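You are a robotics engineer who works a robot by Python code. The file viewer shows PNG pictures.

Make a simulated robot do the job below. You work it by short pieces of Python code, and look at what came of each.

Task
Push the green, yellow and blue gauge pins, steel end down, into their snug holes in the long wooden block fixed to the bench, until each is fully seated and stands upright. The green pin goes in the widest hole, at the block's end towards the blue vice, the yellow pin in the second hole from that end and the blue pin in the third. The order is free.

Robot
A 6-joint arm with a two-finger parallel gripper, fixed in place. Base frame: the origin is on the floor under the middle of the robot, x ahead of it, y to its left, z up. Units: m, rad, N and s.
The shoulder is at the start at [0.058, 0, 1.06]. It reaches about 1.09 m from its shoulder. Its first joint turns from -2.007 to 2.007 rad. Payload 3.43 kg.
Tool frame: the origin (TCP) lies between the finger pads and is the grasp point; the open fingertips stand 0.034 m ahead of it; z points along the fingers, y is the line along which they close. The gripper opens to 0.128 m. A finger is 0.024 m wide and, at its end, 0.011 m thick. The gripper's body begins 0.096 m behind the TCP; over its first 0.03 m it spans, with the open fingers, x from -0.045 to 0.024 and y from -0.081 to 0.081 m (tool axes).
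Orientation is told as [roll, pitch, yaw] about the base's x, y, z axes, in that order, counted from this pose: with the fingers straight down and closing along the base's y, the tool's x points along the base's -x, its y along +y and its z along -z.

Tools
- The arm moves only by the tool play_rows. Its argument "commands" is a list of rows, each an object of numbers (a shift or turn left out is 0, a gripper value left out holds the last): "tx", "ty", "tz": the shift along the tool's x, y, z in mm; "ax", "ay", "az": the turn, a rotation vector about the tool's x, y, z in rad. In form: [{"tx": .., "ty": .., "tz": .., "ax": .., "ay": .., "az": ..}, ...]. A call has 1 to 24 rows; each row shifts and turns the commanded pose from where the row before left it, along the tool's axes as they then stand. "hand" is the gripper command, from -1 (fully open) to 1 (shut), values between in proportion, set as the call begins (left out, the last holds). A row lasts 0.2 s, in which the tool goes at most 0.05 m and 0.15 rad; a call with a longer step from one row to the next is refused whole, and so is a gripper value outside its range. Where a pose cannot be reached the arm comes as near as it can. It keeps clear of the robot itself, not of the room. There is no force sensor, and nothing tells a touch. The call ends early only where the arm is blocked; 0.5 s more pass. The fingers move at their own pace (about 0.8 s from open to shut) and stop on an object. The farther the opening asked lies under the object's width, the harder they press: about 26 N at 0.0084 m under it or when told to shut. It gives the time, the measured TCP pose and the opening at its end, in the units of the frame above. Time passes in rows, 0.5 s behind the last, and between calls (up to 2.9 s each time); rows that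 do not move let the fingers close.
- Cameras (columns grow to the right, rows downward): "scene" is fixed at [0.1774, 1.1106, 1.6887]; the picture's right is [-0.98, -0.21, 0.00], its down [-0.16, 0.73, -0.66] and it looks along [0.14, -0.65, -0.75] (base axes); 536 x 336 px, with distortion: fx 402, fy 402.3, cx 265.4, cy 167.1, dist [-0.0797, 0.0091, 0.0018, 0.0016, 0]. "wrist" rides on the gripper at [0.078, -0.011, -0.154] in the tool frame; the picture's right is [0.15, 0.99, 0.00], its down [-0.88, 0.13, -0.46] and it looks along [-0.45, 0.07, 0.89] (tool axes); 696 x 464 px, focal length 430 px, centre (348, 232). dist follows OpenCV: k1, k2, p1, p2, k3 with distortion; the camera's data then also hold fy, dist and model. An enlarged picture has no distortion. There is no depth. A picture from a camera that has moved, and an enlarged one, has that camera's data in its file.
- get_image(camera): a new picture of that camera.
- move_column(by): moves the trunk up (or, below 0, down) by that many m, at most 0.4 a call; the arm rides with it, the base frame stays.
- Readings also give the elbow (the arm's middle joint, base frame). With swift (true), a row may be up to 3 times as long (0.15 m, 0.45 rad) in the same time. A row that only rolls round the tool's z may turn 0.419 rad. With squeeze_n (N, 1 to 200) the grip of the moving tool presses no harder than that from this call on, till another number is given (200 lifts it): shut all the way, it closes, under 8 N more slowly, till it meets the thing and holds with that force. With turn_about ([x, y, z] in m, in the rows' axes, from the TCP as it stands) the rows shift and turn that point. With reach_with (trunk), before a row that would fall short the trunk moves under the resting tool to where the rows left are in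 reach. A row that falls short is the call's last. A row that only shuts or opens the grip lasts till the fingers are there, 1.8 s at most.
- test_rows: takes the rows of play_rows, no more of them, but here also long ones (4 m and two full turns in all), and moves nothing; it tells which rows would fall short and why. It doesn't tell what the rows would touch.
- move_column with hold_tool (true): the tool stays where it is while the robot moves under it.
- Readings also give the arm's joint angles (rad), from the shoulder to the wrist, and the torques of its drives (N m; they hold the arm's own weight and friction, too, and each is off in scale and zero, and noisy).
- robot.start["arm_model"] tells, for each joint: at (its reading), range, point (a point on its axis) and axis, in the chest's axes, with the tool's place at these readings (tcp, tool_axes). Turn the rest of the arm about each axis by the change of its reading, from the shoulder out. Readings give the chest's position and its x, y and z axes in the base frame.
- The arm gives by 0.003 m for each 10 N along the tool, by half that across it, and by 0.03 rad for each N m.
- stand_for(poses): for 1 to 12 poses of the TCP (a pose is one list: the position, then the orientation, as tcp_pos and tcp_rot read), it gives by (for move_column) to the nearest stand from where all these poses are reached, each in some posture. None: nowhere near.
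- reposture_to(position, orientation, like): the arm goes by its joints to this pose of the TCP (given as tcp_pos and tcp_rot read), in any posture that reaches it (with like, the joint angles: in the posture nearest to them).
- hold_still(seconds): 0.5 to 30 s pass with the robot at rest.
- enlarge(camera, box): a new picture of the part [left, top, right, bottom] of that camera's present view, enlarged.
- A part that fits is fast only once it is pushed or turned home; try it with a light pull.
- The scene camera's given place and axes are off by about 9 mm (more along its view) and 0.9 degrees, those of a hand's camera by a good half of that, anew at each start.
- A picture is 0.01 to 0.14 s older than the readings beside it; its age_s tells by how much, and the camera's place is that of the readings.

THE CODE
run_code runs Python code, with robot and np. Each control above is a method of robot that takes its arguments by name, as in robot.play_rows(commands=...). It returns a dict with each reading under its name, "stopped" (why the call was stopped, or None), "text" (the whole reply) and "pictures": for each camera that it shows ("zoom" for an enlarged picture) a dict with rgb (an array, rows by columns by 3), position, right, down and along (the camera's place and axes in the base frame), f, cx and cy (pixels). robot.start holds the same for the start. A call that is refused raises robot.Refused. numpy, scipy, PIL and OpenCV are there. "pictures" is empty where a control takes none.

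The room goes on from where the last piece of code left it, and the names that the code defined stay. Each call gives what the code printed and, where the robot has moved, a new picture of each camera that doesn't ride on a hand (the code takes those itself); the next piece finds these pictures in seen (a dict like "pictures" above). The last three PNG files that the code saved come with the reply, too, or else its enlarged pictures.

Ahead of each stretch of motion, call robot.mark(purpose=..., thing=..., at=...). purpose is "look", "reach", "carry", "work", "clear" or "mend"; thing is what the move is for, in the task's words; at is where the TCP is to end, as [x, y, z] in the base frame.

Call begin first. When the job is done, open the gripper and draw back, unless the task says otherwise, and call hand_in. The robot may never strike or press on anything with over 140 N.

Request:
begin()

```text
The code runs in /workdir/runs/start0.
t: 0.0
tcp_pos: [-0.0607, 0.45, 1.2163]
tcp_rot: [0.001, -0.001, -0.001]
finger_gap: 0.1281
joint angles: [-1.829, 0.003, 0.0, 1.695, 0.0, 1.445, 1.829]
joint torques: [0.47, -11.31, 0.17, -12.33, -0.27, -0.09, -0.07]
elbow: [0.0476, 0.0422, 1.4799]
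trunk travel left (down, up): [-0.575, 0.215]
chest position: [0.0578, 0.0004, 1.0595]
chest axes: [[1.0, 0.0, 0.0], [0.0, 1.0, -0.0001], [0.0, 0.0001, 1.0]]
at 0 s; pictures: scene
```

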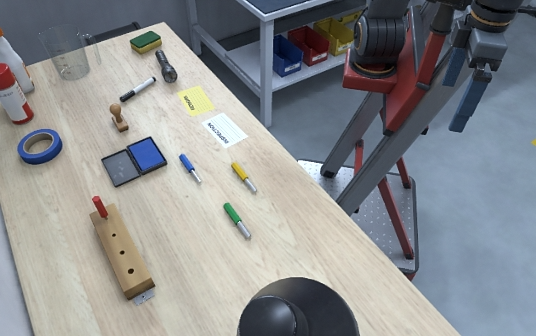

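```python
import json
print({k:(v if k!='pictures' else None) for k,v in robot.start.items()})
p=robot.start['pictures']['scene']
print({k:v for k,v in p.items() if k!='rgb'})
from PIL import Image
Image.fromarray(p['rgb']).resize((1608,1008),Image.LANCZOS).save('s.png')
z1=robot.enlarge(camera='scene',box=[70,180,190,320])
z2=robot.enlarge(camera='scene',box=[160,140,280,250])
for n,z in (('z1',z1),('z2',z2)):
    pp=z['pictures']['zoom']; print({k:v for k,v in pp.items() if k!='rgb'},pp['rgb'].shape)
    Image.fromarray(pp['rgb']).save(n+'.png')
```

```text
{'stopped': None, 'text': 't: 0.0\ntcp_pos: [-0.0607, 0.45, 1.2163]\ntcp_rot: [0.001, -0.001, -0.001]\nfinger_gap: 0.1281\njoint angles: [-1.829, 0.003, 0.0, 1.695, 0.0, 1.445, 1.829]\njoint torques: [0.47, -11.31, 0.17, -12.33, -0.27, -0.09, -0.07]\nelbow: [0.0476, 0.0422, 1.4799]\ntrunk travel left (down, up): [-0.575, 0.215]\nchest position: [0.0578, 0.0004, 1.0595]\nchest axes: [[1.0, 0.0, 0.0], [0.0, 1.0, -0.0001], [0.0, 0.0001, 1.0]]', 't': 0.0, 'tcp_pos': [-0.0607, 0.45, 1.2163], 'tcp_rot': [0.001, -0.001, -0.001], 'finger_gap': 0.1281, 'joint angles': [-1.829, 0.003, 0.0, 1.695, 0.0, 1.445, 1.829], 'joint torques': [0.47, -11.31, 0.17, -12.33, -0.27, -0.09, -0.07], 'elbow': [0.0476, 0.0422, 1.4799], 'trunk travel left (down, up)': [-0.575, 0.215], 'chest position': [0.0578, 0.0004, 1.0595], 'chest axes': [[1.0, 0.0, 0.0], [0.0, 1.0, -0.0001], [0.0, 0.0001, 1.0]], 'pictures': None, 'arm_model': {'at': [-1.82928, 0.00262, 0.0, 1.69437, 0.0, 1.44443, 1.82928], 'range': [[-1.95477, 1.95477], [-0.31416, 2.70526], [0.0, 0.0], [0.03491, 2.56563], [-2.86234, 2.86234], [-2.00713, 2.00713], [-3.00197, 3.00197]], 'point': [[0.0, -0.0001, -0.0999], [0.0, -0.0001, 0.0001], [-0.0001, 0.0002, 0.1261], [-0.0107, 0.0407, 0.4199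], [-0.0461, 0.1746, 0.4438], [-0.1185, 0.4485, 0.4078], [-0.1185, 0.4485, 0.3378]], 'axis': [[0.0, 0.0001, -1.0], [-0.9668, -0.2555, 0.0], [0.0, 0.0, 0.0], [-0.9668, -0.2555, 0.0], [-0.2535, 0.9591, -0.1259], [-0.9668, -0.2555, -0.0001], [0.0, 0.0001, -1.0]], 'slides': [False, False, False, False, False, False, False], 'tcp': [-0.1185, 0.4485, 0.1568], 'tool_axes': [[-1.0, 0.0, 0.0], [0.0, 1.0, 0.0001], [0.0, 0.0001, -1.0]]}}
{'position': array([0.1774, 1.1106, 1.6887]), 'right': array([-0.9779, -0.2091,  0.    ]), 'down': array([-0.1564,  0.7314, -0.6638]), 'along': array([ 0.1388, -0.6491, -0.748 ]), 'f': 402.0, 'cx': 265.4, 'cy': 167.1, 'fy': 402.3, 'dist': array([-0.0797,  0.0091,  0.0018,  0.0016,  0.    ]), 'model': 'radial', 'age_s': 0.107}
{'position': array([0.1774, 1.1106, 1.6887]), 'right': array([-0.9779, -0.2091,  0.    ]), 'down': array([-0.1564,  0.7314, -0.6638]), 'along': array([ 0.1388, -0.6491, -0.748 ]), 'f': 923.2, 'cx': 586.7, 'cy': -29.8, 'age_s': 0.107} (332, 536, 3)
{'position': array([0.1774, 1.1106, 1.6887]), 'right': array([-0.9779, -0.2091,  0.    ]), 'down': array([-0.1564,  0.7314, -0.6638]), 'along': array([ 0.1388, -0.6491, -0.748 ]), 'f': 1203.5, 'cx': 405.3, 'cy': 81.7, 'age_s': 0.107} (332, 536, 3)
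at 0 s; pictures: s.png, z1.png, z2.png
```

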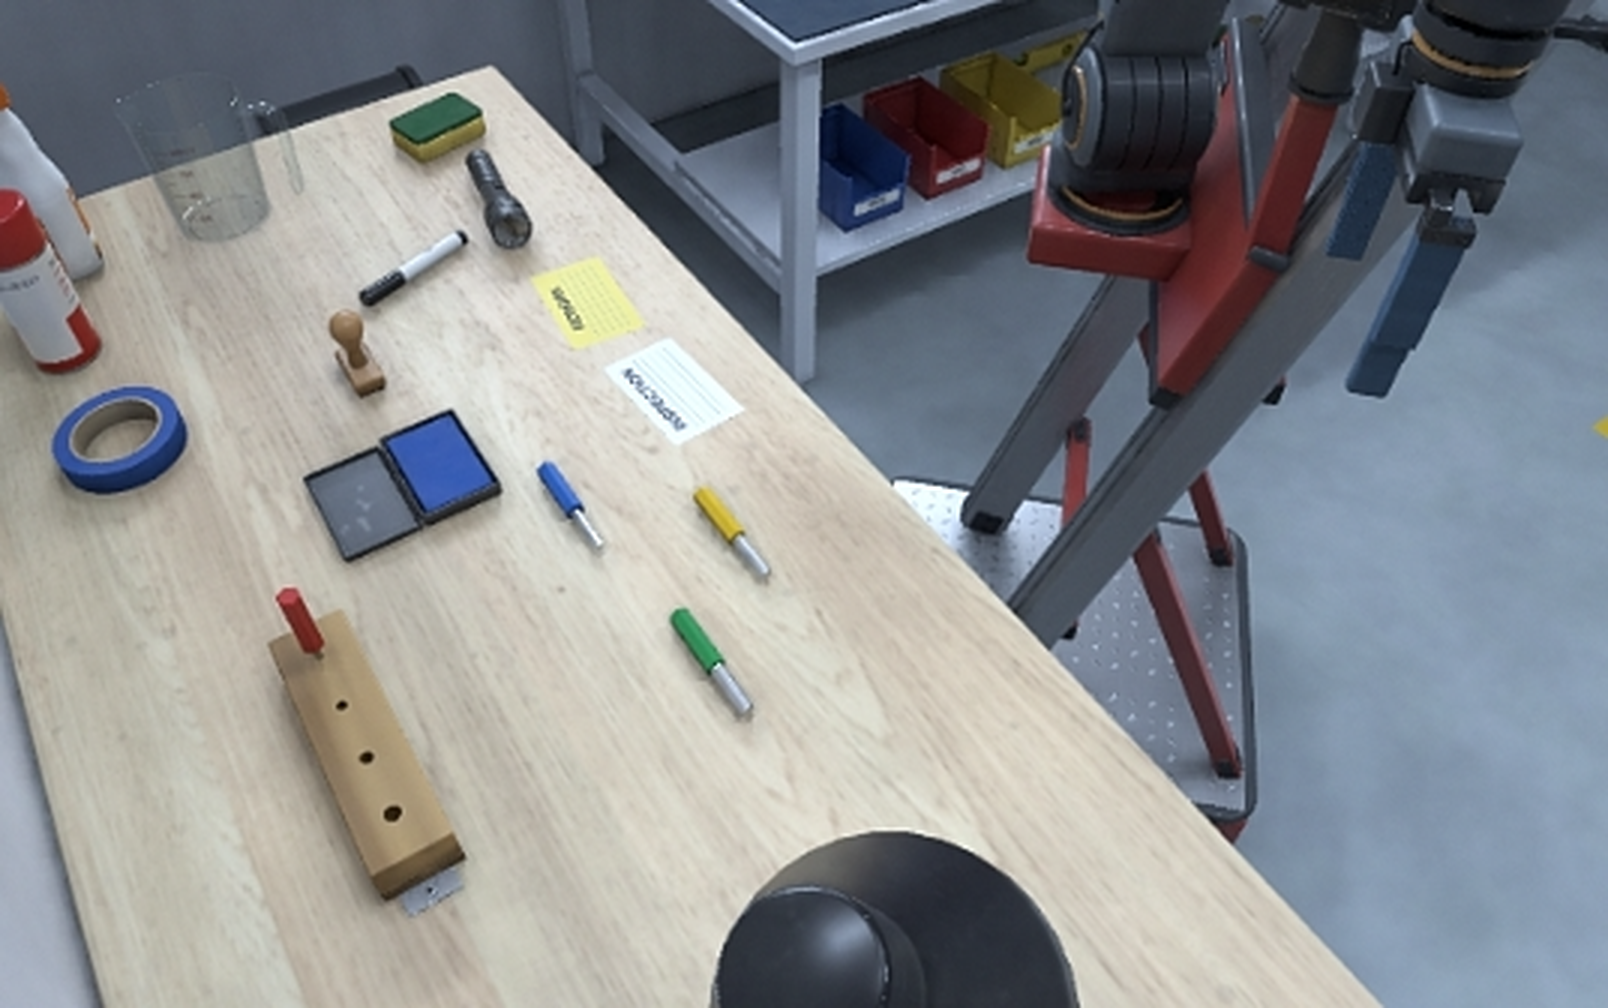

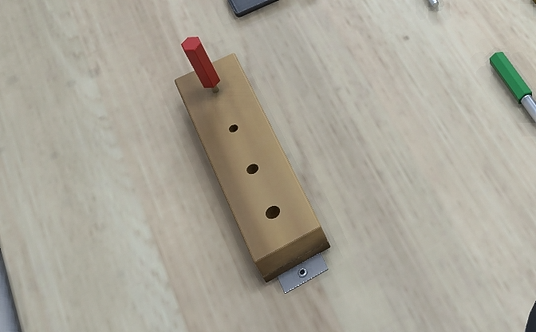

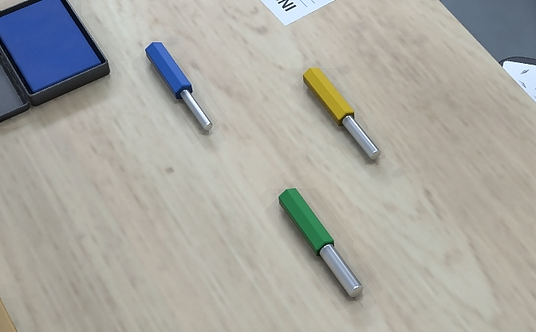

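```python
def save(z,n,cam='zoom',s=1):
    pp=z['pictures'][cam]; im=Image.fromarray(pp['rgb'])
    if s!=1: im=im.resize((int(im.width*s),int(im.height*s)),Image.LANCZOS)
    im.save(n+'.png'); return pp
def meta(p): return {k:(np.round(v,4).tolist() if isinstance(v,np.ndarray) else v) for k,v in p.items() if k!='rgb'}
w0=save(robot.get_image(camera='wrist'),'w0','wrist');print(meta(w0))
zA=save(robot.enlarge(camera='scene',box=[85,190,165,310]),'zA',s=2);print(meta(zA))
zB=save(robot.enlarge(camera='scene',box=[172,148,268,244]),'zB',s=2);print(meta(zB))
```

```text
{'position': [-0.1378, 0.4381, 1.3704], 'right': [-0.1467, 0.9892, 0.0008], 'down': [0.8806, 0.1302, 0.4556], 'along': [0.4506, 0.0675, -0.8902], 'f': 429.8, 'cx': 348.0, 'cy': 232.0, 'age_s': 0.044}
{'position': [0.1774, 1.1106, 1.6887], 'right': [-0.9779, -0.2091, 0.0], 'down': [-0.1564, 0.7314, -0.6638], 'along': [0.1388, -0.6491, -0.748], 'f': 1080.1, 'cx': 653.0, 'cy': -61.8, 'age_s': 0.107}
{'position': [0.1774, 1.1106, 1.6887], 'right': [-0.9779, -0.2091, 0.0], 'down': [-0.1564, 0.7314, -0.6638], 'along': [0.1388, -0.6491, -0.748], 'f': 1380.7, 'cx': 425.1, 'cy': 66.1, 'age_s': 0.107}
at 0 s; pictures: w0.png, zA.png, zB.png
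```

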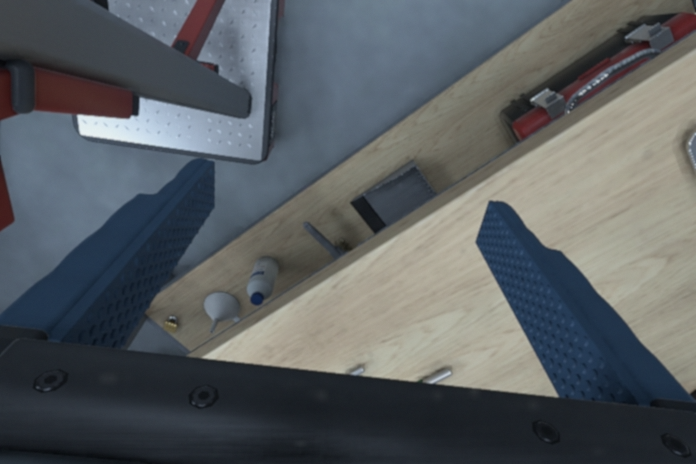

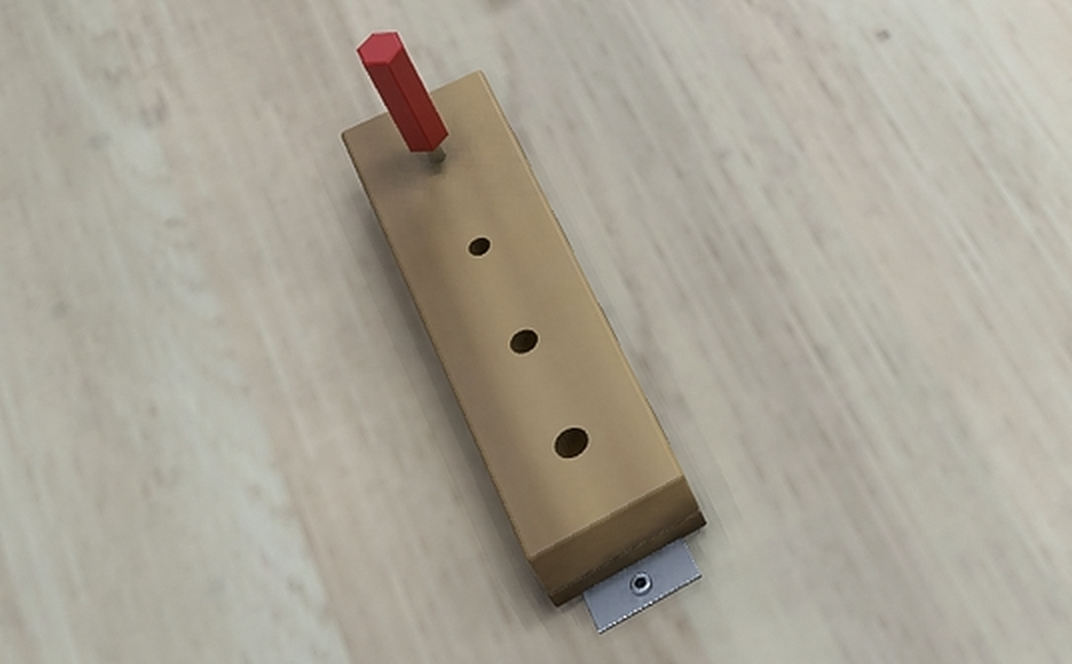

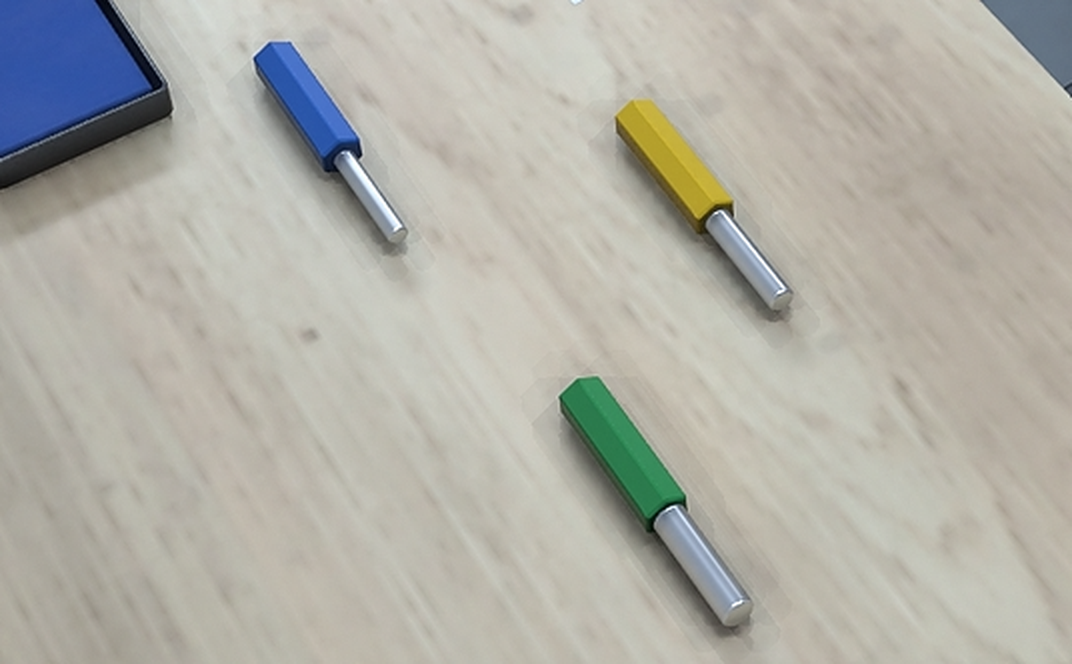

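```python
wz=save(robot.enlarge(camera='wrist',box=[335,330,475,410]),'wz',s=1.5);print(meta(wz),wz['rgb'].shape)
import cv2
def ray(p,u,v):
    f=p['f'];fy=p.get('fy',f)
    if 'dist' in p and p['dist'] is not None:
        K=np.array([[f,0,p['cx']],[0,fy,p['cy']],[0,0,1.]])
        x,y=cv2.undistortPoints(np.array([[[u,v]]],float),K,np.array(p['dist']))[0,0]
    else: x=(u-p['cx'])/f;y=(v-p['cy'])/fy
    d=x*np.array(p['right'])+y*np.array(p['down'])+np.array(p['along'])
    return np.array(p['position'],float),d/np.linalg.norm(d)
def onz(p,u,v,z):
    o,d=ray(p,u,v);return o+d*(z-o[2])/d[2]
def tri(rays):
    A=np.zeros((3,3));b=np.zeros(3)
    for o,d in rays:
        M=np.eye(3)-np.outer(d,d);A+=M;b+=M@o
    X=np.linalg.solve(A,b)
    return X,[np.linalg.norm((np.eye(3)-np.outer(d,d))@(X-o)) for o,d in rays]
def proj(p,X):
    d=np.array(X)-np.array(p['position']);z=d@np.array(p['along'])
    x=d@np.array(p['right'])/z;y=d@np.array(p['down'])/z
    if 'dist' in p and p['dist'] is not None:
        k1,k2,p1,p2,k3=p['dist'];r2=x*x+y*y;rad=1+k1*r2+k2*r2*r2+k3*r2**3
        x,y=x*rad+2*p1*x*y+p2*(r2+2*x*x),y*rad+p1*(r2+2*y*y)+2*p2*x*y
    return np.array([p['cx']+p['f']*x,p['cy']+p.get('fy',p['f'])*y])
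print(tri([ray(zB,738/2,612/2),ray(w0,451,371)]))
print(tri([ray(zB,782/2,300/2),ray(w0,363,368)]))
```

```text
{'position': [-0.1378, 0.4381, 1.3704], 'right': [-0.1467, 0.9892, 0.0008], 'down': [0.8806, 0.1302, 0.4556], 'along': [0.4506, 0.0675, -0.8902], 'f': 2136.7, 'cx': 64.6, 'cy': -454.1, 'age_s': 0.044} (464, 696, 3)
(array([0.30809845, 0.65186743, 0.90703487]), [np.float64(0.007880301796018995), np.float64(0.007880301796019095)])
(array([0.32317434, 0.5235217 , 0.90597367]), [np.float64(0.008666058873326547), np.float64(0.008666058873326606)])
at 0 s; pictures: wz.png
```

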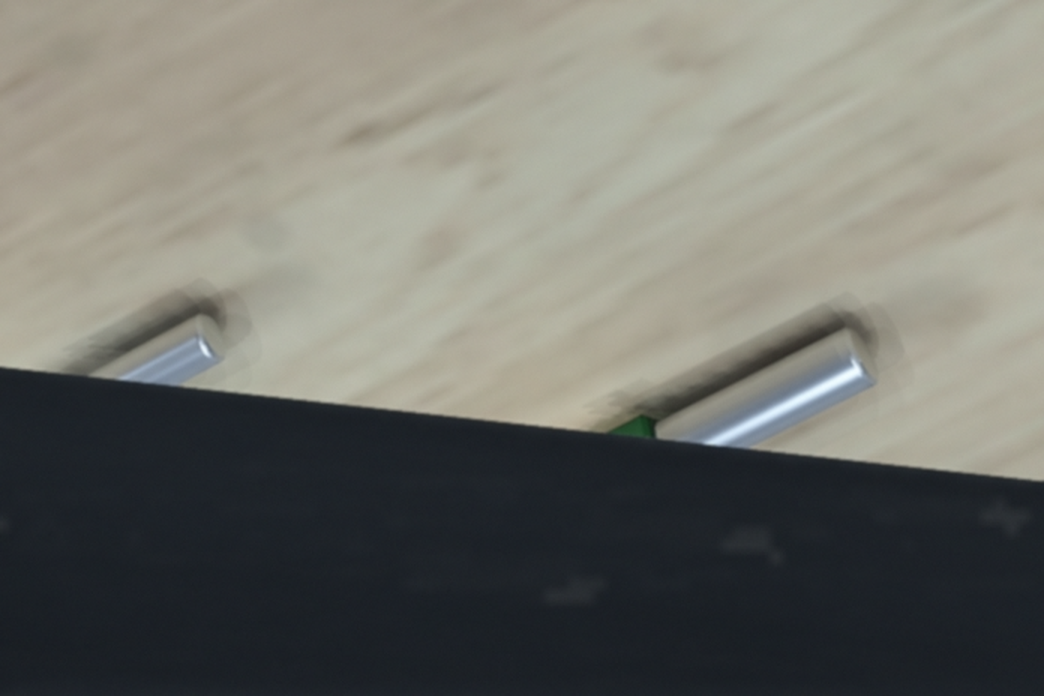

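```python
np.set_printoptions(precision=4,suppress=True)
S=robot.start['pictures']['scene']
zb=0.90
pins={'blue':((272,55),(343,157),(399,235)),'yellow':((633,113),(715,218),(782,300)),'green':((579,391),(668,516),(738,612))}
for k,v in pins.items():
    P=[onz(zB,u/2,w/2,zb+0.008) for u,w in v]
    d=P[2]-P[0]
    print(k,P,np.linalg.norm(P[1]-P[0]),np.linalg.norm(P[2]-P[1]),np.degrees(np.arctan2(d[1],d[0])))
for h in (0.03,0.04,0.05):
  print(h,[onz(zA,u/2,v/2,zb+h) for u,v in ((572,442),(524,341),(479,246),(438,160))])
  print('corners',[onz(zA,u/2,v/2,zb+h) for u,v in ((531,559),(682,476),(481,71),(342,135))])
print('bottom',[onz(zA,u/2,v/2,zb) for u,v in ((556,606),(706,522))])
print('bench edge',[onz(S,u/3,v/3,zb) for u,v in ((492,67),(893,482),(1370,1005),(100,1005),(0,600))])
print('lamp',[onz(S,u/3,v/3,z) for u,v in ((893,832),(1078,1000),(715,990)) for z in (0.9,1.1,1.3)])
print('inkpad',[onz(S,u/3,v/3,zb) for u,v in ((500,492),(452,415),(348,560),(305,480))])
zz=save(robot.enlarge(camera='scene',box=[220,256,380,336]),'lamp',s=2)
zz=save(robot.enlarge(camera='scene',box=[410,0,536,140]),'hand',s=2)
```

```text
blue [array([0.5498, 0.4409, 0.908 ]), array([0.5057, 0.4851, 0.908 ]), array([0.4732, 0.5168, 0.908 ])] 0.06244798499928634 0.04542221709113853 135.23902656220537
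yellow [array([0.4051, 0.4408, 0.908 ]), array([0.3621, 0.4848, 0.908 ]), array([0.3294, 0.5169, 0.908 ])] 0.06148422101544012 0.045855040957676375 134.8714518747918
green [array([0.3896, 0.571 , 0.908 ]), array([0.3461, 0.6148, 0.908 ]), array([0.3143, 0.6462, 0.908 ])] 0.06169238338787127 0.0447581264190013 135.01575719022574
0.03 [array([0.5314, 0.7924, 0.93  ]), array([0.5685, 0.7562, 0.93  ]), array([0.6057, 0.7197, 0.93  ]), array([0.6418, 0.6845, 0.93  ])]
corners [array([0.5261, 0.8389, 0.93  ]), array([0.4849, 0.7967, 0.93  ]), array([0.6453, 0.6378, 0.93  ]), array([0.6876, 0.6813, 0.93  ])]
0.04 [array([0.5268, 0.7966, 0.94  ]), array([0.5633, 0.7609, 0.94  ]), array([0.6001, 0.7248, 0.94  ]), array([0.6357, 0.6901, 0.94  ])]
corners [array([0.5215, 0.8425, 0.94  ]), array([0.4809, 0.8009, 0.94  ]), array([0.6391, 0.6441, 0.94  ]), array([0.6809, 0.6869, 0.94  ])]
0.05 [array([0.5221, 0.8008, 0.95  ]), array([0.5582, 0.7655, 0.95  ]), array([0.5944, 0.73  , 0.95  ]), array([0.6296, 0.6957, 0.95  ])]
corners [array([0.5169, 0.8461, 0.95  ]), array([0.4768, 0.805 , 0.95  ]), array([0.633 , 0.6503, 0.95  ]), array([0.6742, 0.6926, 0.95  ])]
bottom [array([0.5226, 0.8433, 0.9   ]), array([0.4805, 0.8002, 0.9   ])]
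bench edge [array([ 0.8771, -0.2392,  0.9   ]), array([0.2446, 0.3858, 0.9   ]), array([-0.1332,  0.7764,  0.9   ]), array([0.6803, 0.9544, 0.9   ]), array([0.9599, 0.675 , 0.9   ])]
lamp [array([0.1918, 0.7169, 0.9   ]), array([0.1881, 0.8167, 1.1   ]), array([0.1845, 0.9166, 1.3   ]), array([0.0555, 0.8094, 0.9   ]), array([0.0864, 0.8858, 1.1   ]), array([0.1173, 0.9622, 1.3   ]), array([0.287 , 0.8514, 0.9   ]), array([0.2592, 0.9171, 1.1   ]), array([0.2314, 0.9829, 1.3   ])]
inkpad [array([0.5827, 0.4701, 0.9   ]), array([0.6637, 0.3876, 0.9   ]), array([0.682 , 0.5704, 0.9   ]), array([0.7628, 0.4934, 0.9   ])]
at 0 s; pictures: lamp.png, hand.png
```

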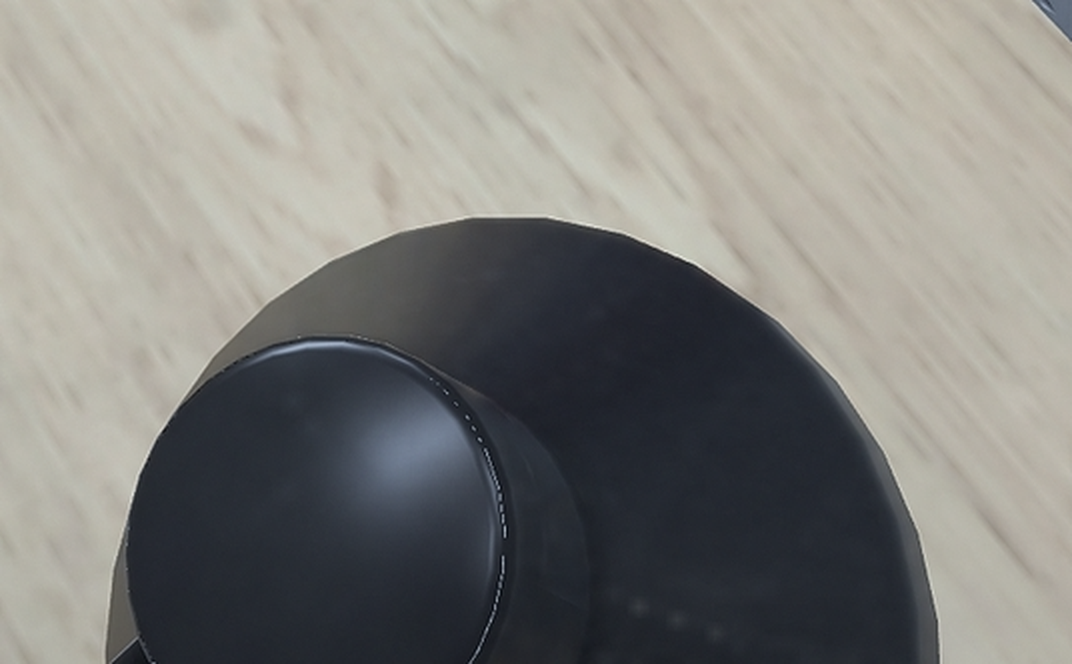

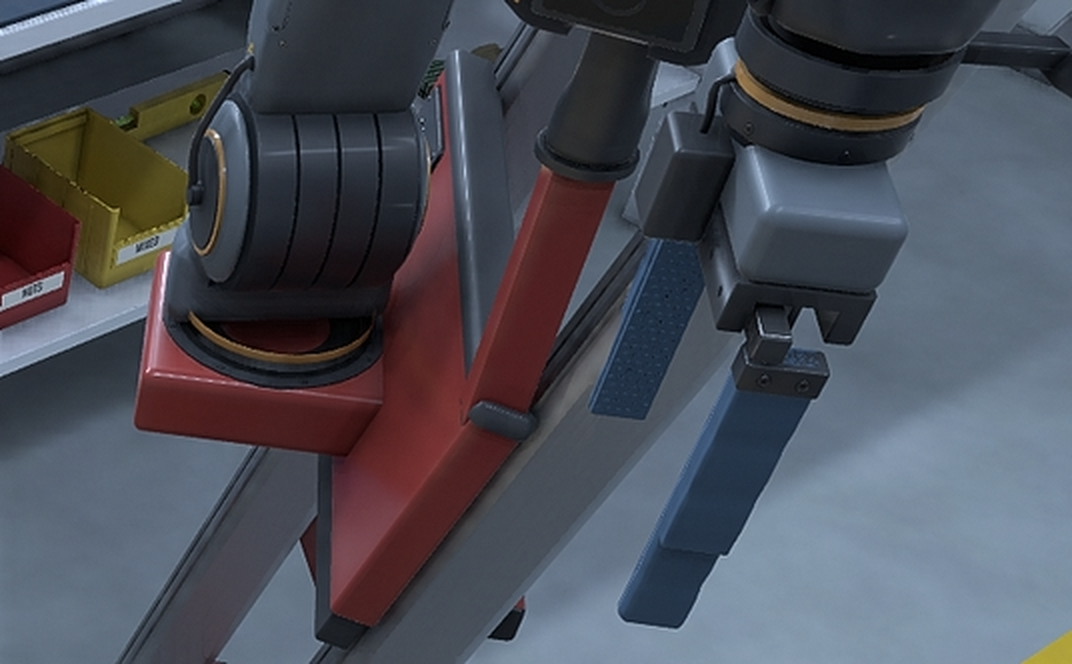

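```python
fL0=save(robot.enlarge(camera='wrist',box=[130,150,246,227]),'fL',s=1.5);print(meta(fL0))
fR0=save(robot.enlarge(camera='wrist',box=[450,190,566,267]),'fR',s=1.5);print(meta(fR0))
fS0=save(robot.enlarge(camera='scene',box=[420,76,510,132]),'fS',s=2);print(meta(fS0))
from scipy.spatial.transform import Rotation as Rot
R0=np.diag([-1.,1,-1])
def Rof(rpy): return Rot.from_euler('xyz',rpy).as_matrix()@R0
def rpyof(R): return Rot.from_matrix(R@R0.T).as_euler('xyz')
st=robot.start
Rs=Rof(st['tcp_rot']);ps=np.array(st['tcp_pos'])
for sy,p,s in ((-1,fL0,1.5),(1,fR0,1.5)):
    for sx in (-1,1):
        X=ps+Rs@np.array([sx*0.012,sy*0.064,0.034])
        print(sy,sx,proj(p,X)*s,proj(fS0,X)*2)
print(Rs.T@(w0['position']-ps),Rs.T@w0['right'],Rs.T@w0['down'],Rs.T@w0['along'])
```

```text
{'position': [-0.1378, 0.4381, 1.3704], 'right': [-0.1467, 0.9892, 0.0008], 'down': [0.8806, 0.1302, 0.4556], 'along': [0.4506, 0.0675, -0.8902], 'f': 2578.7, 'cx': 1308.0, 'cy': 493.0, 'age_s': 0.044}
{'position': [-0.1378, 0.4381, 1.3704], 'right': [-0.1467, 0.9892, 0.0008], 'down': [0.8806, 0.1302, 0.4556], 'along': [0.4506, 0.0675, -0.8902], 'f': 2578.7, 'cx': -612.0, 'cy': 253.0, 'age_s': 0.044}
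{'position': [0.1774, 1.1106, 1.6887], 'right': [-0.9779, -0.2091, 0.0], 'down': [-0.1564, 0.7314, -0.6638], 'along': [0.1388, -0.6491, -0.748], 'f': 2236.3, 'cx': -869.6, 'cy': 527.7, 'age_s': 0.107}
-1 -1 [735.2798 472.9134] [298.8938 189.0238]
-1 1 [737.7231  35.0107] [436.0836 206.2801]
1 -1 [207.0856 429.8571] [365.9044 660.3022]
1 1 [335.1242  27.5111] [519.0009 681.6662]
[ 0.0769 -0.0118 -0.1542] [0.1477 0.9891 0.    ] [-0.8809  0.1315 -0.4546] [-0.4496  0.0671  0.8907]
at 0 s; pictures: fL.png, fR.png, fS.png
```

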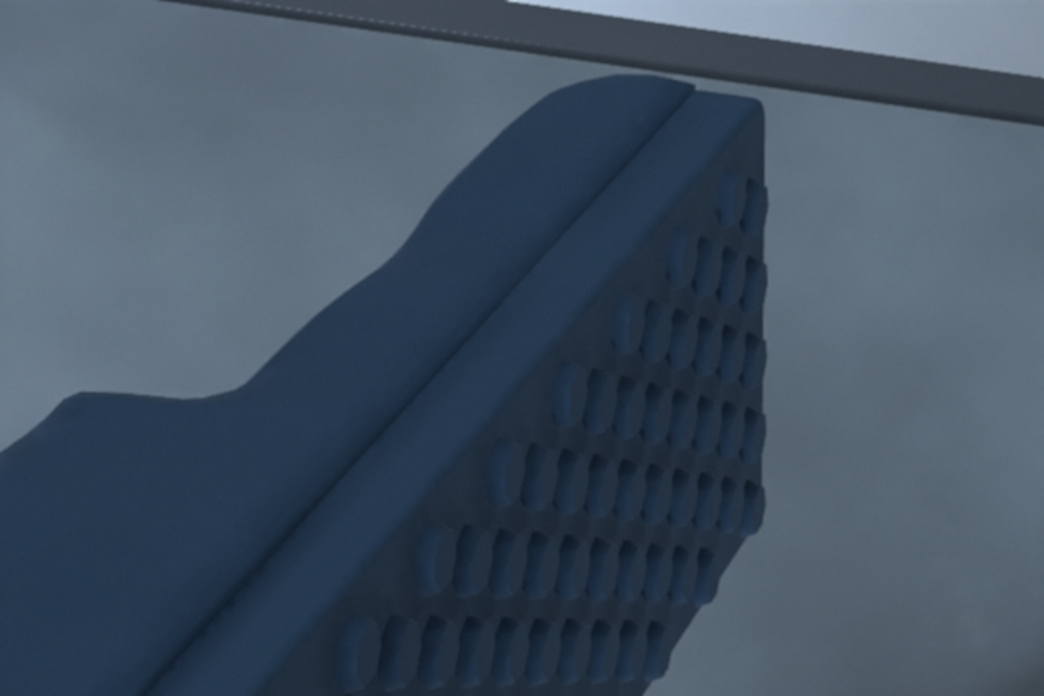

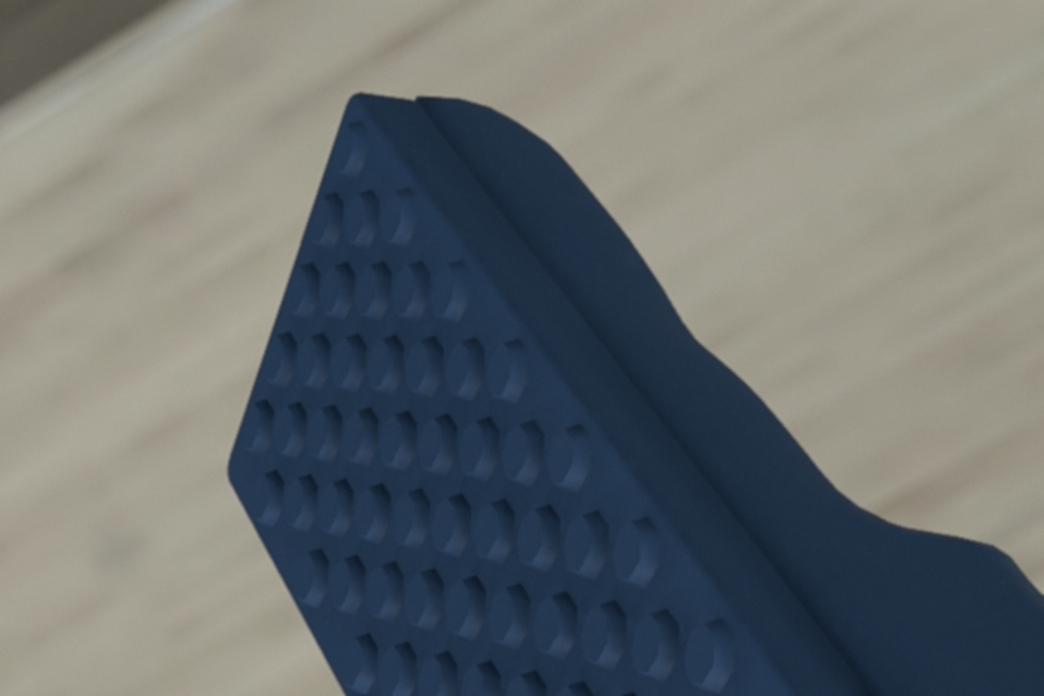

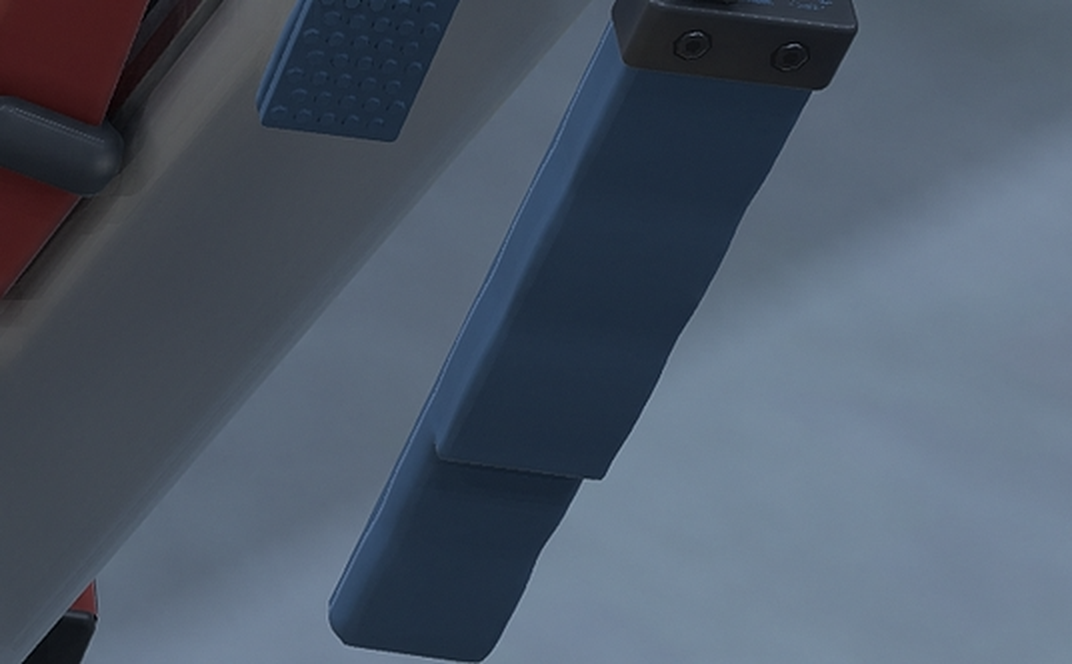

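```python
from scipy.optimize import least_squares
am=st['arm_model'];q0=np.array(am['at']);chest0=np.array(st['chest position'])
def fk(q,chest=chest0,pts=False):
    R=np.eye(3);t=np.zeros(3);P=[];AX=[]
    for i in range(7):
        a=np.array(am['axis'][i]);p=np.array(am['point'][i])
        P.append(R@p+t+chest)
        if np.linalg.norm(a)<0.5: AX.append(np.zeros(3));continue
        a=a/np.linalg.norm(a);AX.append(R@a)
        Ri=Rot.from_rotvec(a*(q[i]-q0[i])).as_matrix()
        t=R@(p-Ri@p)+t;R=R@Ri
    pos=R@np.array(am['tcp'])+t+chest;Rt=R@np.array(am['tool_axes']).T
    return (pos,Rt,P,AX) if pts else (pos,Rt)
def ik(p,R,qi,chest=chest0):
    idx=[0,1,3,4,5,6]
    def f(x):
        q=np.zeros(7);q[idx]=x;pp,RR=fk(q,chest)
        return np.r_[pp-p,0.3*Rot.from_matrix(RR@R.T).as_rotvec(),1e-4*(x-qi[idx])]
    r=least_squares(f,qi[idx]);q=np.zeros(7);q[idx]=r.x
    return q,np.linalg.norm(r.fun[:6])
Z=np.array([0,0,1.])
def hd(a): a=np.radians(a);return np.array([np.cos(a),np.sin(a),0])
def Rpick(al,az=135):
    a=np.radians(al);u=hd(az);x=np.cos(a)*u+np.sin(a)*Z;z=np.sin(a)*u-np.cos(a)*Z
    return np.c_[x,np.cross(z,x),z]
def Rins(al,az):
    a=np.radians(al);h=hd(az);z=np.cos(a)*h-np.sin(a)*Z;x=-np.sin(a)*h-np.cos(a)*Z
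    return np.c_[x,np.cross(z,x),z]
def path_ik(p0,Ra,p1,Rb,q,n=12,chest=chest0):
    rv=Rot.from_matrix(Rb@Ra.T).as_rotvec();out=[]
    for s in np.linspace(0,1,n+1)[1:]:
        q,e=ik(p0+(p1-p0)*s,Rot.from_rotvec(rv*s).as_matrix()@Ra,q,chest);out.append(np.r_[q,e])
    return np.array(out)
for al in (25,30,35):
  for nm,G,H in (('b',[0.52,0.47,0.908],[0.600,0.725,1.01]),('g',[0.36,0.60,0.908],[0.527,0.797,1.01])):
    Rp=Rpick(al);pp=np.array(G)-0.028*Rp[:,2]
    qp=path_ik(ps,Rs,pp,Rp,q0)[-1];print(al,nm,'pick',qp)
    for az in (45,25,10):
        Ri=Rins(al,az);pi=np.array(H)-0.028*Ri[:,2]
        o=path_ik(pp+0.1*Z,Rp,pi,Ri,qp[:7]);print('   ',az,o[-1],np.degrees(np.linalg.norm(Rot.from_matrix(Ri@Rp.T).as_rotvec())).round(), o[:,5].min().round(2))
```

```text
25 b pick [-0.6163  0.6814  0.      1.478   0.4835  1.1106  1.1556  0.    ]
    45 [-0.9838  0.6954  0.      1.5433 -2.4565  0.2861  2.5616  0.    ] 120.0 0.23
    25 [-1.1021  0.7738  0.      1.3973 -1.667   0.5973  2.0075  0.    ] 109.0 0.58
    10 [-1.1644  0.8908  0.      1.1761 -1.3947  0.8781  1.8711  0.    ] 102.0 0.86
25 g pick [-0.9295  0.6301  0.      1.5695  0.5402  0.9493  1.3937  0.    ]
    45 [-1.1318  0.7521  0.      1.4379 -2.0264  0.3496  2.203   0.    ] 120.0 0.35
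    25 [-1.2362  0.863   0.      1.2291 -1.4911  0.7104  1.8762  0.    ] 109.0 0.71
    10 [-1.2865  1.0181  0.      0.9316 -1.279   1.013   1.7623  0.    ] 102.0 1.01
30 b pick [-0.5847  0.7033  0.      1.4687  0.5663  1.1508  1.0865  0.    ]
    45 [-0.9805  0.6912  0.      1.4911 -2.0081  0.1863  2.1134  0.    ] 120.0 0.19
    25 [-1.0923  0.7687  0.      1.3493 -1.4393  0.5618  1.7831  0.    ] 109.0 0.56
    10 [-1.1519  0.8848  0.      1.1326 -1.246   0.8595  1.7325  0.    ] 102.0 0.86
30 g pick [-0.8962  0.6385  0.      1.5858  0.6497  0.9637  1.2897  0.    ]
    45 [-1.1263  0.7498  0.      1.384  -1.6154  0.294   1.793   0.    ] 120.0 0.29
    25 [-1.2253  0.8599  0.      1.1794 -1.3001  0.6916  1.6916  0.    ] 109.0 0.69
    10 [-1.2737  1.016   0.      0.8828 -1.1486  1.0079  1.6466  0.    ] 102.0 1.01
35 b pick [-0.555   0.7287  0.      1.4576  0.6435  1.196   1.024   0.    ]
    45 [-0.9767  0.6957  0.      1.428  -1.1715  0.1699  1.277   0.    ] 120.0 0.17
    25 [-1.081   0.7716  0.      1.2906 -1.1907  0.5587  1.5376  0.    ] 109.0 0.56
    10 [-1.1375  0.8863  0.      1.0784 -1.0909  0.8603  1.5867  0.    ] 102.0 0.86
35 g pick [-0.8643  0.6515  0.      1.5991  0.7541  0.9882  1.1901  0.    ]
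    45 [-1.1201  0.7564  0.      1.3184 -1.1249  0.3028  1.3034  0.    ] 120.0 0.3
    25 [-1.2129  0.8653  0.      1.1177 -1.1011  0.6994  1.4983  0.    ] 109.0 0.7
    10 [-1.2591  1.0229  0.      0.8198 -1.0152  1.0206  1.5262  0.    ] 102.0 1.02
at 0 s; pictures: none, as the robot has not moved
```

```python
cmd={'p':ps.copy(),'R':R0.copy()}
cmd['p']=np.array([-0.0607,0.4495,1.2163])
def rows_to(poses,p=None,R=None):
    p=cmd['p'].copy() if p is None else p;R=cmd['R'].copy() if R is None else R
    rows=[]
    for pp,RR in poses:
        t=R.T@(pp-p)*1000;a=Rot.from_matrix(R.T@RR).as_rotvec()
        rows.append(dict(tx=float(t[0]),ty=float(t[1]),tz=float(t[2]),ax=float(a[0]),ay=float(a[1]),az=float(a[2])))
        p,R=pp,RR
    return rows
def prof(n,ramp=0.3):
    t=(np.arange(n)+0.5)/n;v=np.minimum(1,np.minimum(t,1-t)/ramp) if n>2 else np.ones(n)
    return np.cumsum(v)/v.sum()
def line(p1,R1=None,n=None,p0=None,Ra=None,vmax=0.04,wmax=0.12):
    p0=cmd['p'] if p0 is None else p0;Ra=cmd['R'] if Ra is None else Ra;R1=Ra if R1 is None else R1
    rv=Rot.from_matrix(R1@Ra.T).as_rotvec();p1=np.array(p1,float)
    if n is None: n=max(2,int(np.ceil(max(np.linalg.norm(p1-p0)/vmax,np.linalg.norm(rv)/wmax)/0.7)))
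    return [(p0+(p1-p0)*s,Rot.from_rotvec(rv*s).as_matrix()@Ra) for s in prof(n)]
log=[]
def report(r):
    pm=np.array(r['tcp_pos']);Rm=Rof(r['tcp_rot'])
    print('t',r['t'],'stopped',r['stopped'],'pos',pm,'err mm',((pm-cmd['p'])*1000).round(2),'rot err',Rot.from_matrix(Rm@cmd['R'].T).as_rotvec().round(4),'gap',r['finger_gap'])
    print('  q',r['joint angles'],'tau',r['joint torques'],'chest',r['chest position'])
def play(poses,**kw):
    rows=rows_to(poses)
    r=robot.play_rows(commands=rows,**kw)
    cmd['p'],cmd['R']=poses[-1][0].copy(),poses[-1][1].copy()
    log.append((cmd['p'].copy(),cmd['R'].copy(),{k:v for k,v in r.items() if k!='pictures'}))
    report(r);return r
def handv(gap): return float(1-gap/0.064)
AL=30
Rp=Rpick(AL,135)
tgt=np.array([0.515,0.47,1.11])
poses=line(tgt,Rp,n=20)
print(robot.test_rows(commands=rows_to(poses))['text'])
robot.mark(purpose='reach',thing='blue gauge pin',at=tgt.tolist())
r1=play(poses,hand=handv(0.044))
print(r1['text'],r1['pictures'].keys())
w1=save(robot.get_image(camera='wrist'),'w1','wrist',s=1.5);print(meta(w1))
```

```text
every row is in reach
t 4.5 stopped None pos [0.5158 0.469  1.1106] err mm [ 0.8 -1.   0.6] rot err [0.001  0.001  0.0004] gap 0.0435
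  q [-0.607, 0.538, 0.0, 1.304, 0.522, 1.428, 1.283] tau [0.67, -25.66, 0.1, -11.43, 0.4, 0.1, -0.04] chest [0.0579, 0.0004, 1.0595]
t: 4.5
tcp_pos: [0.5158, 0.469, 1.1106]
tcp_rot: [0.0, 0.525, -0.785]
finger_gap: 0.0435
joint angles: [-0.607, 0.538, 0.0, 1.304, 0.522, 1.428, 1.283]
joint torques: [0.67, -25.66, 0.1, -11.43, 0.4, 0.1, -0.04]
elbow: [0.2622, 0.1427, 1.3975]
joints allow a turn about the tool's z of: [1.571, -4.189]
trunk travel left (down, up): [-0.575, 0.215]
chest position: [0.0579, 0.0004, 1.0595]
chest axes: [[1.0, 0.0, 0.0], [0.0, 1.0, -0.0001], [0.0, 0.0001, 1.0]] dict_keys([])
{'position': [0.5139, 0.4531, 1.283], 'right': [0.6097, 0.7893, 0.0721], 'down': [0.7926, -0.6078, -0.0488], 'along': [0.0053, 0.0869, -0.9962], 'f': 429.8, 'cx': 348.0, 'cy': 232.0, 'age_s': 0.033}
at 4 s; pictures: scene, w1.png
```

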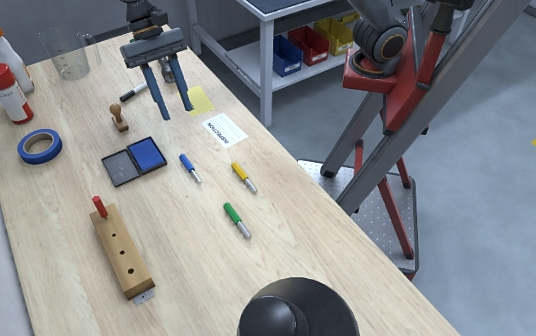

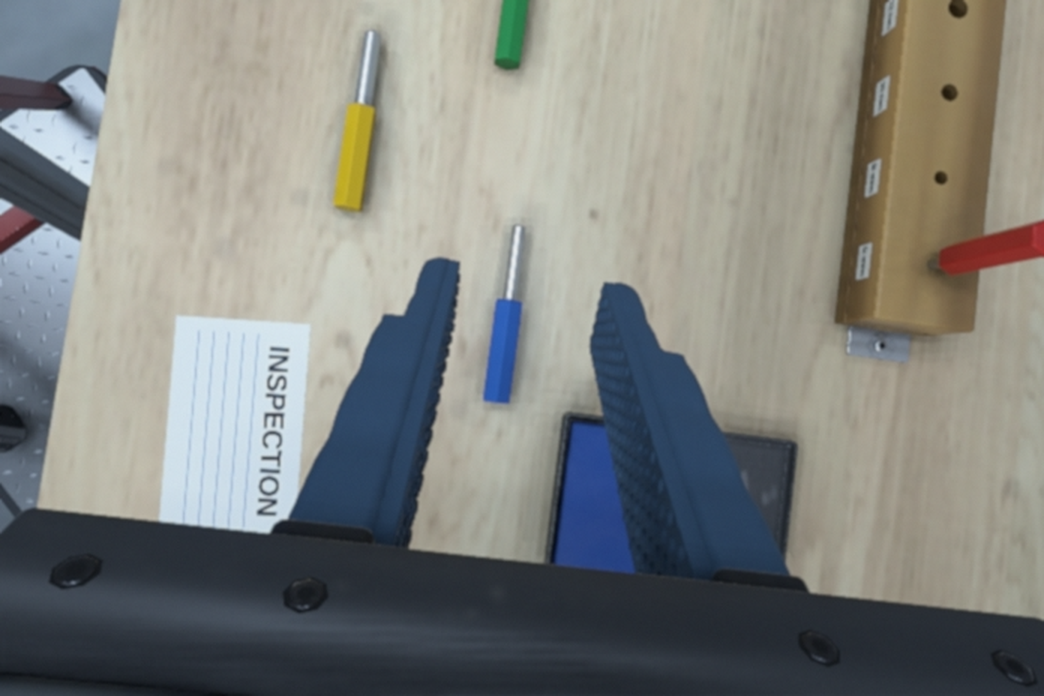

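```python
def zoomw(cx,cy,n=None,k=6,s=1.5):
    w,h=696/k,464/k
    l=float(np.clip(cx-w/2,0,696-w));t=float(np.clip(cy-h/2,0,464-h))
    z=robot.enlarge(camera='wrist',box=[int(round(l)),int(round(t)),int(round(l+w)),int(round(t+h))])
    return save(z,n,s=s) if n else z['pictures']['zoom']
def zooms(cx,cy,n=None,k=6,s=2):
    w,h=536/k,332/k
    l=float(np.clip(cx-w/2,0,536-w));t=float(np.clip(cy-h/2,0,336-h))
    z=robot.enlarge(camera='scene',box=[int(round(l)),int(round(t)),int(round(l+w)),int(round(t+h))])
    return save(z,n,s=s) if n else z['pictures']['zoom']
w1a=zoomw(610,70,'w1a',k=3);w1b=zoomw(345,205,'w1b',k=3);w1c=zoomw(280,75,'w1c',k=3)
for p in (w1a,w1b,w1c):print(meta(p))
```

```text
{'position': [0.5139, 0.4531, 1.283], 'right': [0.6097, 0.7893, 0.0721], 'down': [0.7926, -0.6078, -0.0488], 'along': [0.0053, 0.0869, -0.9962], 'f': 1286.6, 'cx': -345.8, 'cy': 694.5, 'age_s': 0.033}
{'position': [0.5139, 0.4531, 1.283], 'right': [0.6097, 0.7893, 0.0721], 'down': [0.7926, -0.6078, -0.0488], 'along': [0.0053, 0.0869, -0.9962], 'f': 1289.4, 'cx': 357.0, 'cy': 313.0, 'age_s': 0.033}
{'position': [0.5139, 0.4531, 1.283], 'right': [0.6097, 0.7893, 0.0721], 'down': [0.7926, -0.6078, -0.0488], 'along': [0.0053, 0.0869, -0.9962], 'f': 1286.6, 'cx': 551.6, 'cy': 694.5, 'age_s': 0.033}
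at 4 s; pictures: w1a.png, w1b.png, w1c.png
```

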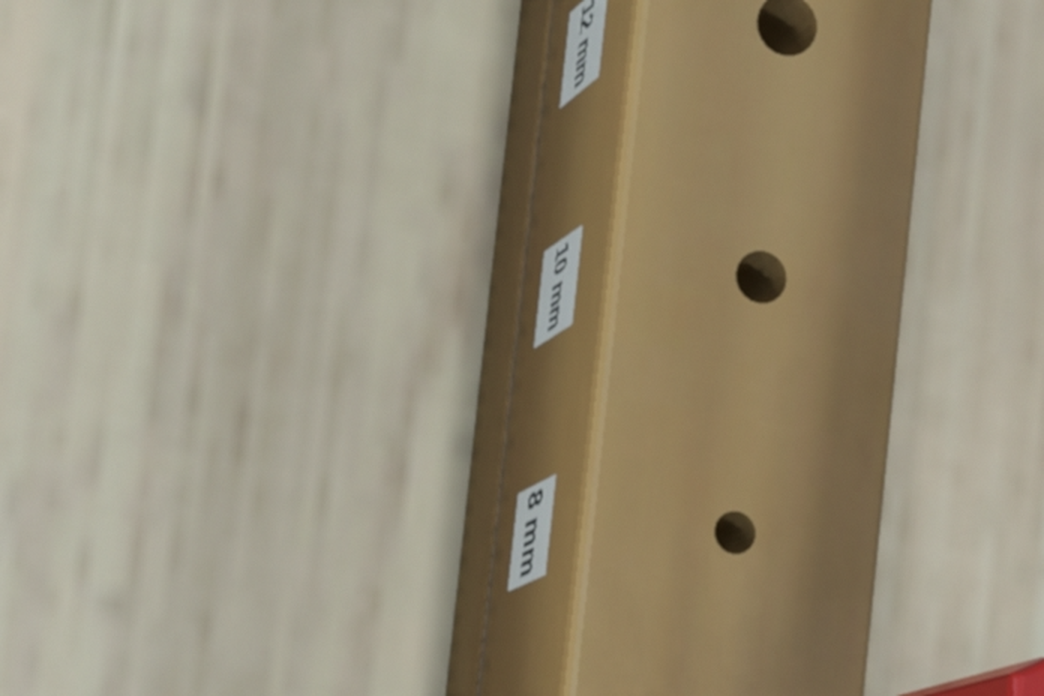

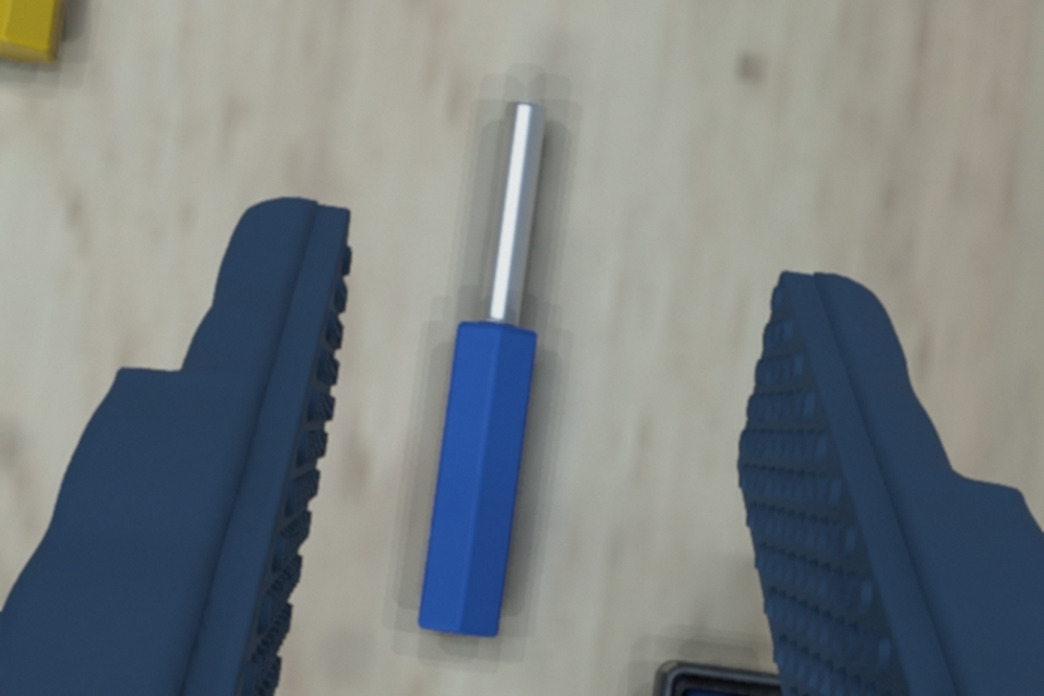

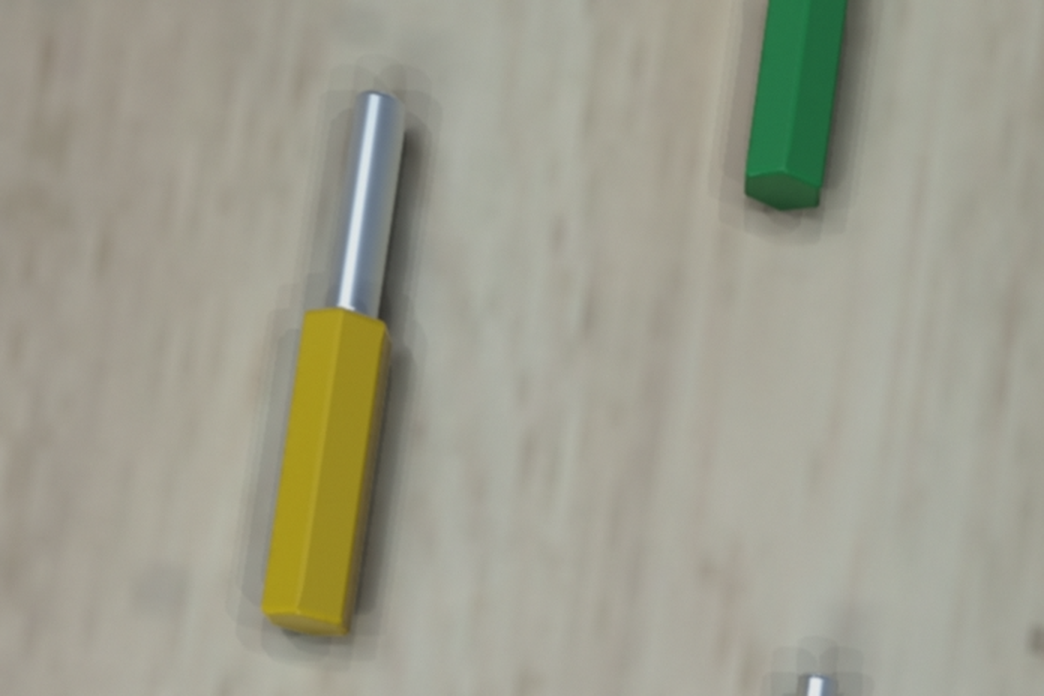

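```python
sH=zooms(122,255,'sH');sF=zooms(178,108,'sF');sC=zooms(225,135,'sC')
for p in (sH,sF,sC):print(meta(p))
```

```text
{'position': [0.1774, 1.1106, 1.6887], 'right': [-0.9779, -0.2091, 0.0], 'down': [-0.1564, 0.7314, -0.6638], 'along': [0.1388, -0.6491, -0.748], 'f': 2282.9, 'cx': 1098.6, 'cy': -341.7, 'age_s': 0.096}
{'position': [0.1774, 1.1106, 1.6887], 'right': [-0.9779, -0.2091, 0.0], 'down': [-0.1564, 0.7314, -0.6638], 'along': [0.1388, -0.6491, -0.748], 'f': 2331.4, 'cx': 781.0, 'cy': 512.5, 'age_s': 0.096}
{'position': [0.1774, 1.1106, 1.6887], 'right': [-0.9779, -0.2091, 0.0], 'down': [-0.1564, 0.7314, -0.6638], 'along': [0.1388, -0.6491, -0.748], 'f': 2363.3, 'cx': 507.0, 'cy': 355.9, 'age_s': 0.096}
at 4 s; pictures: sH.png, sF.png, sC.png
```

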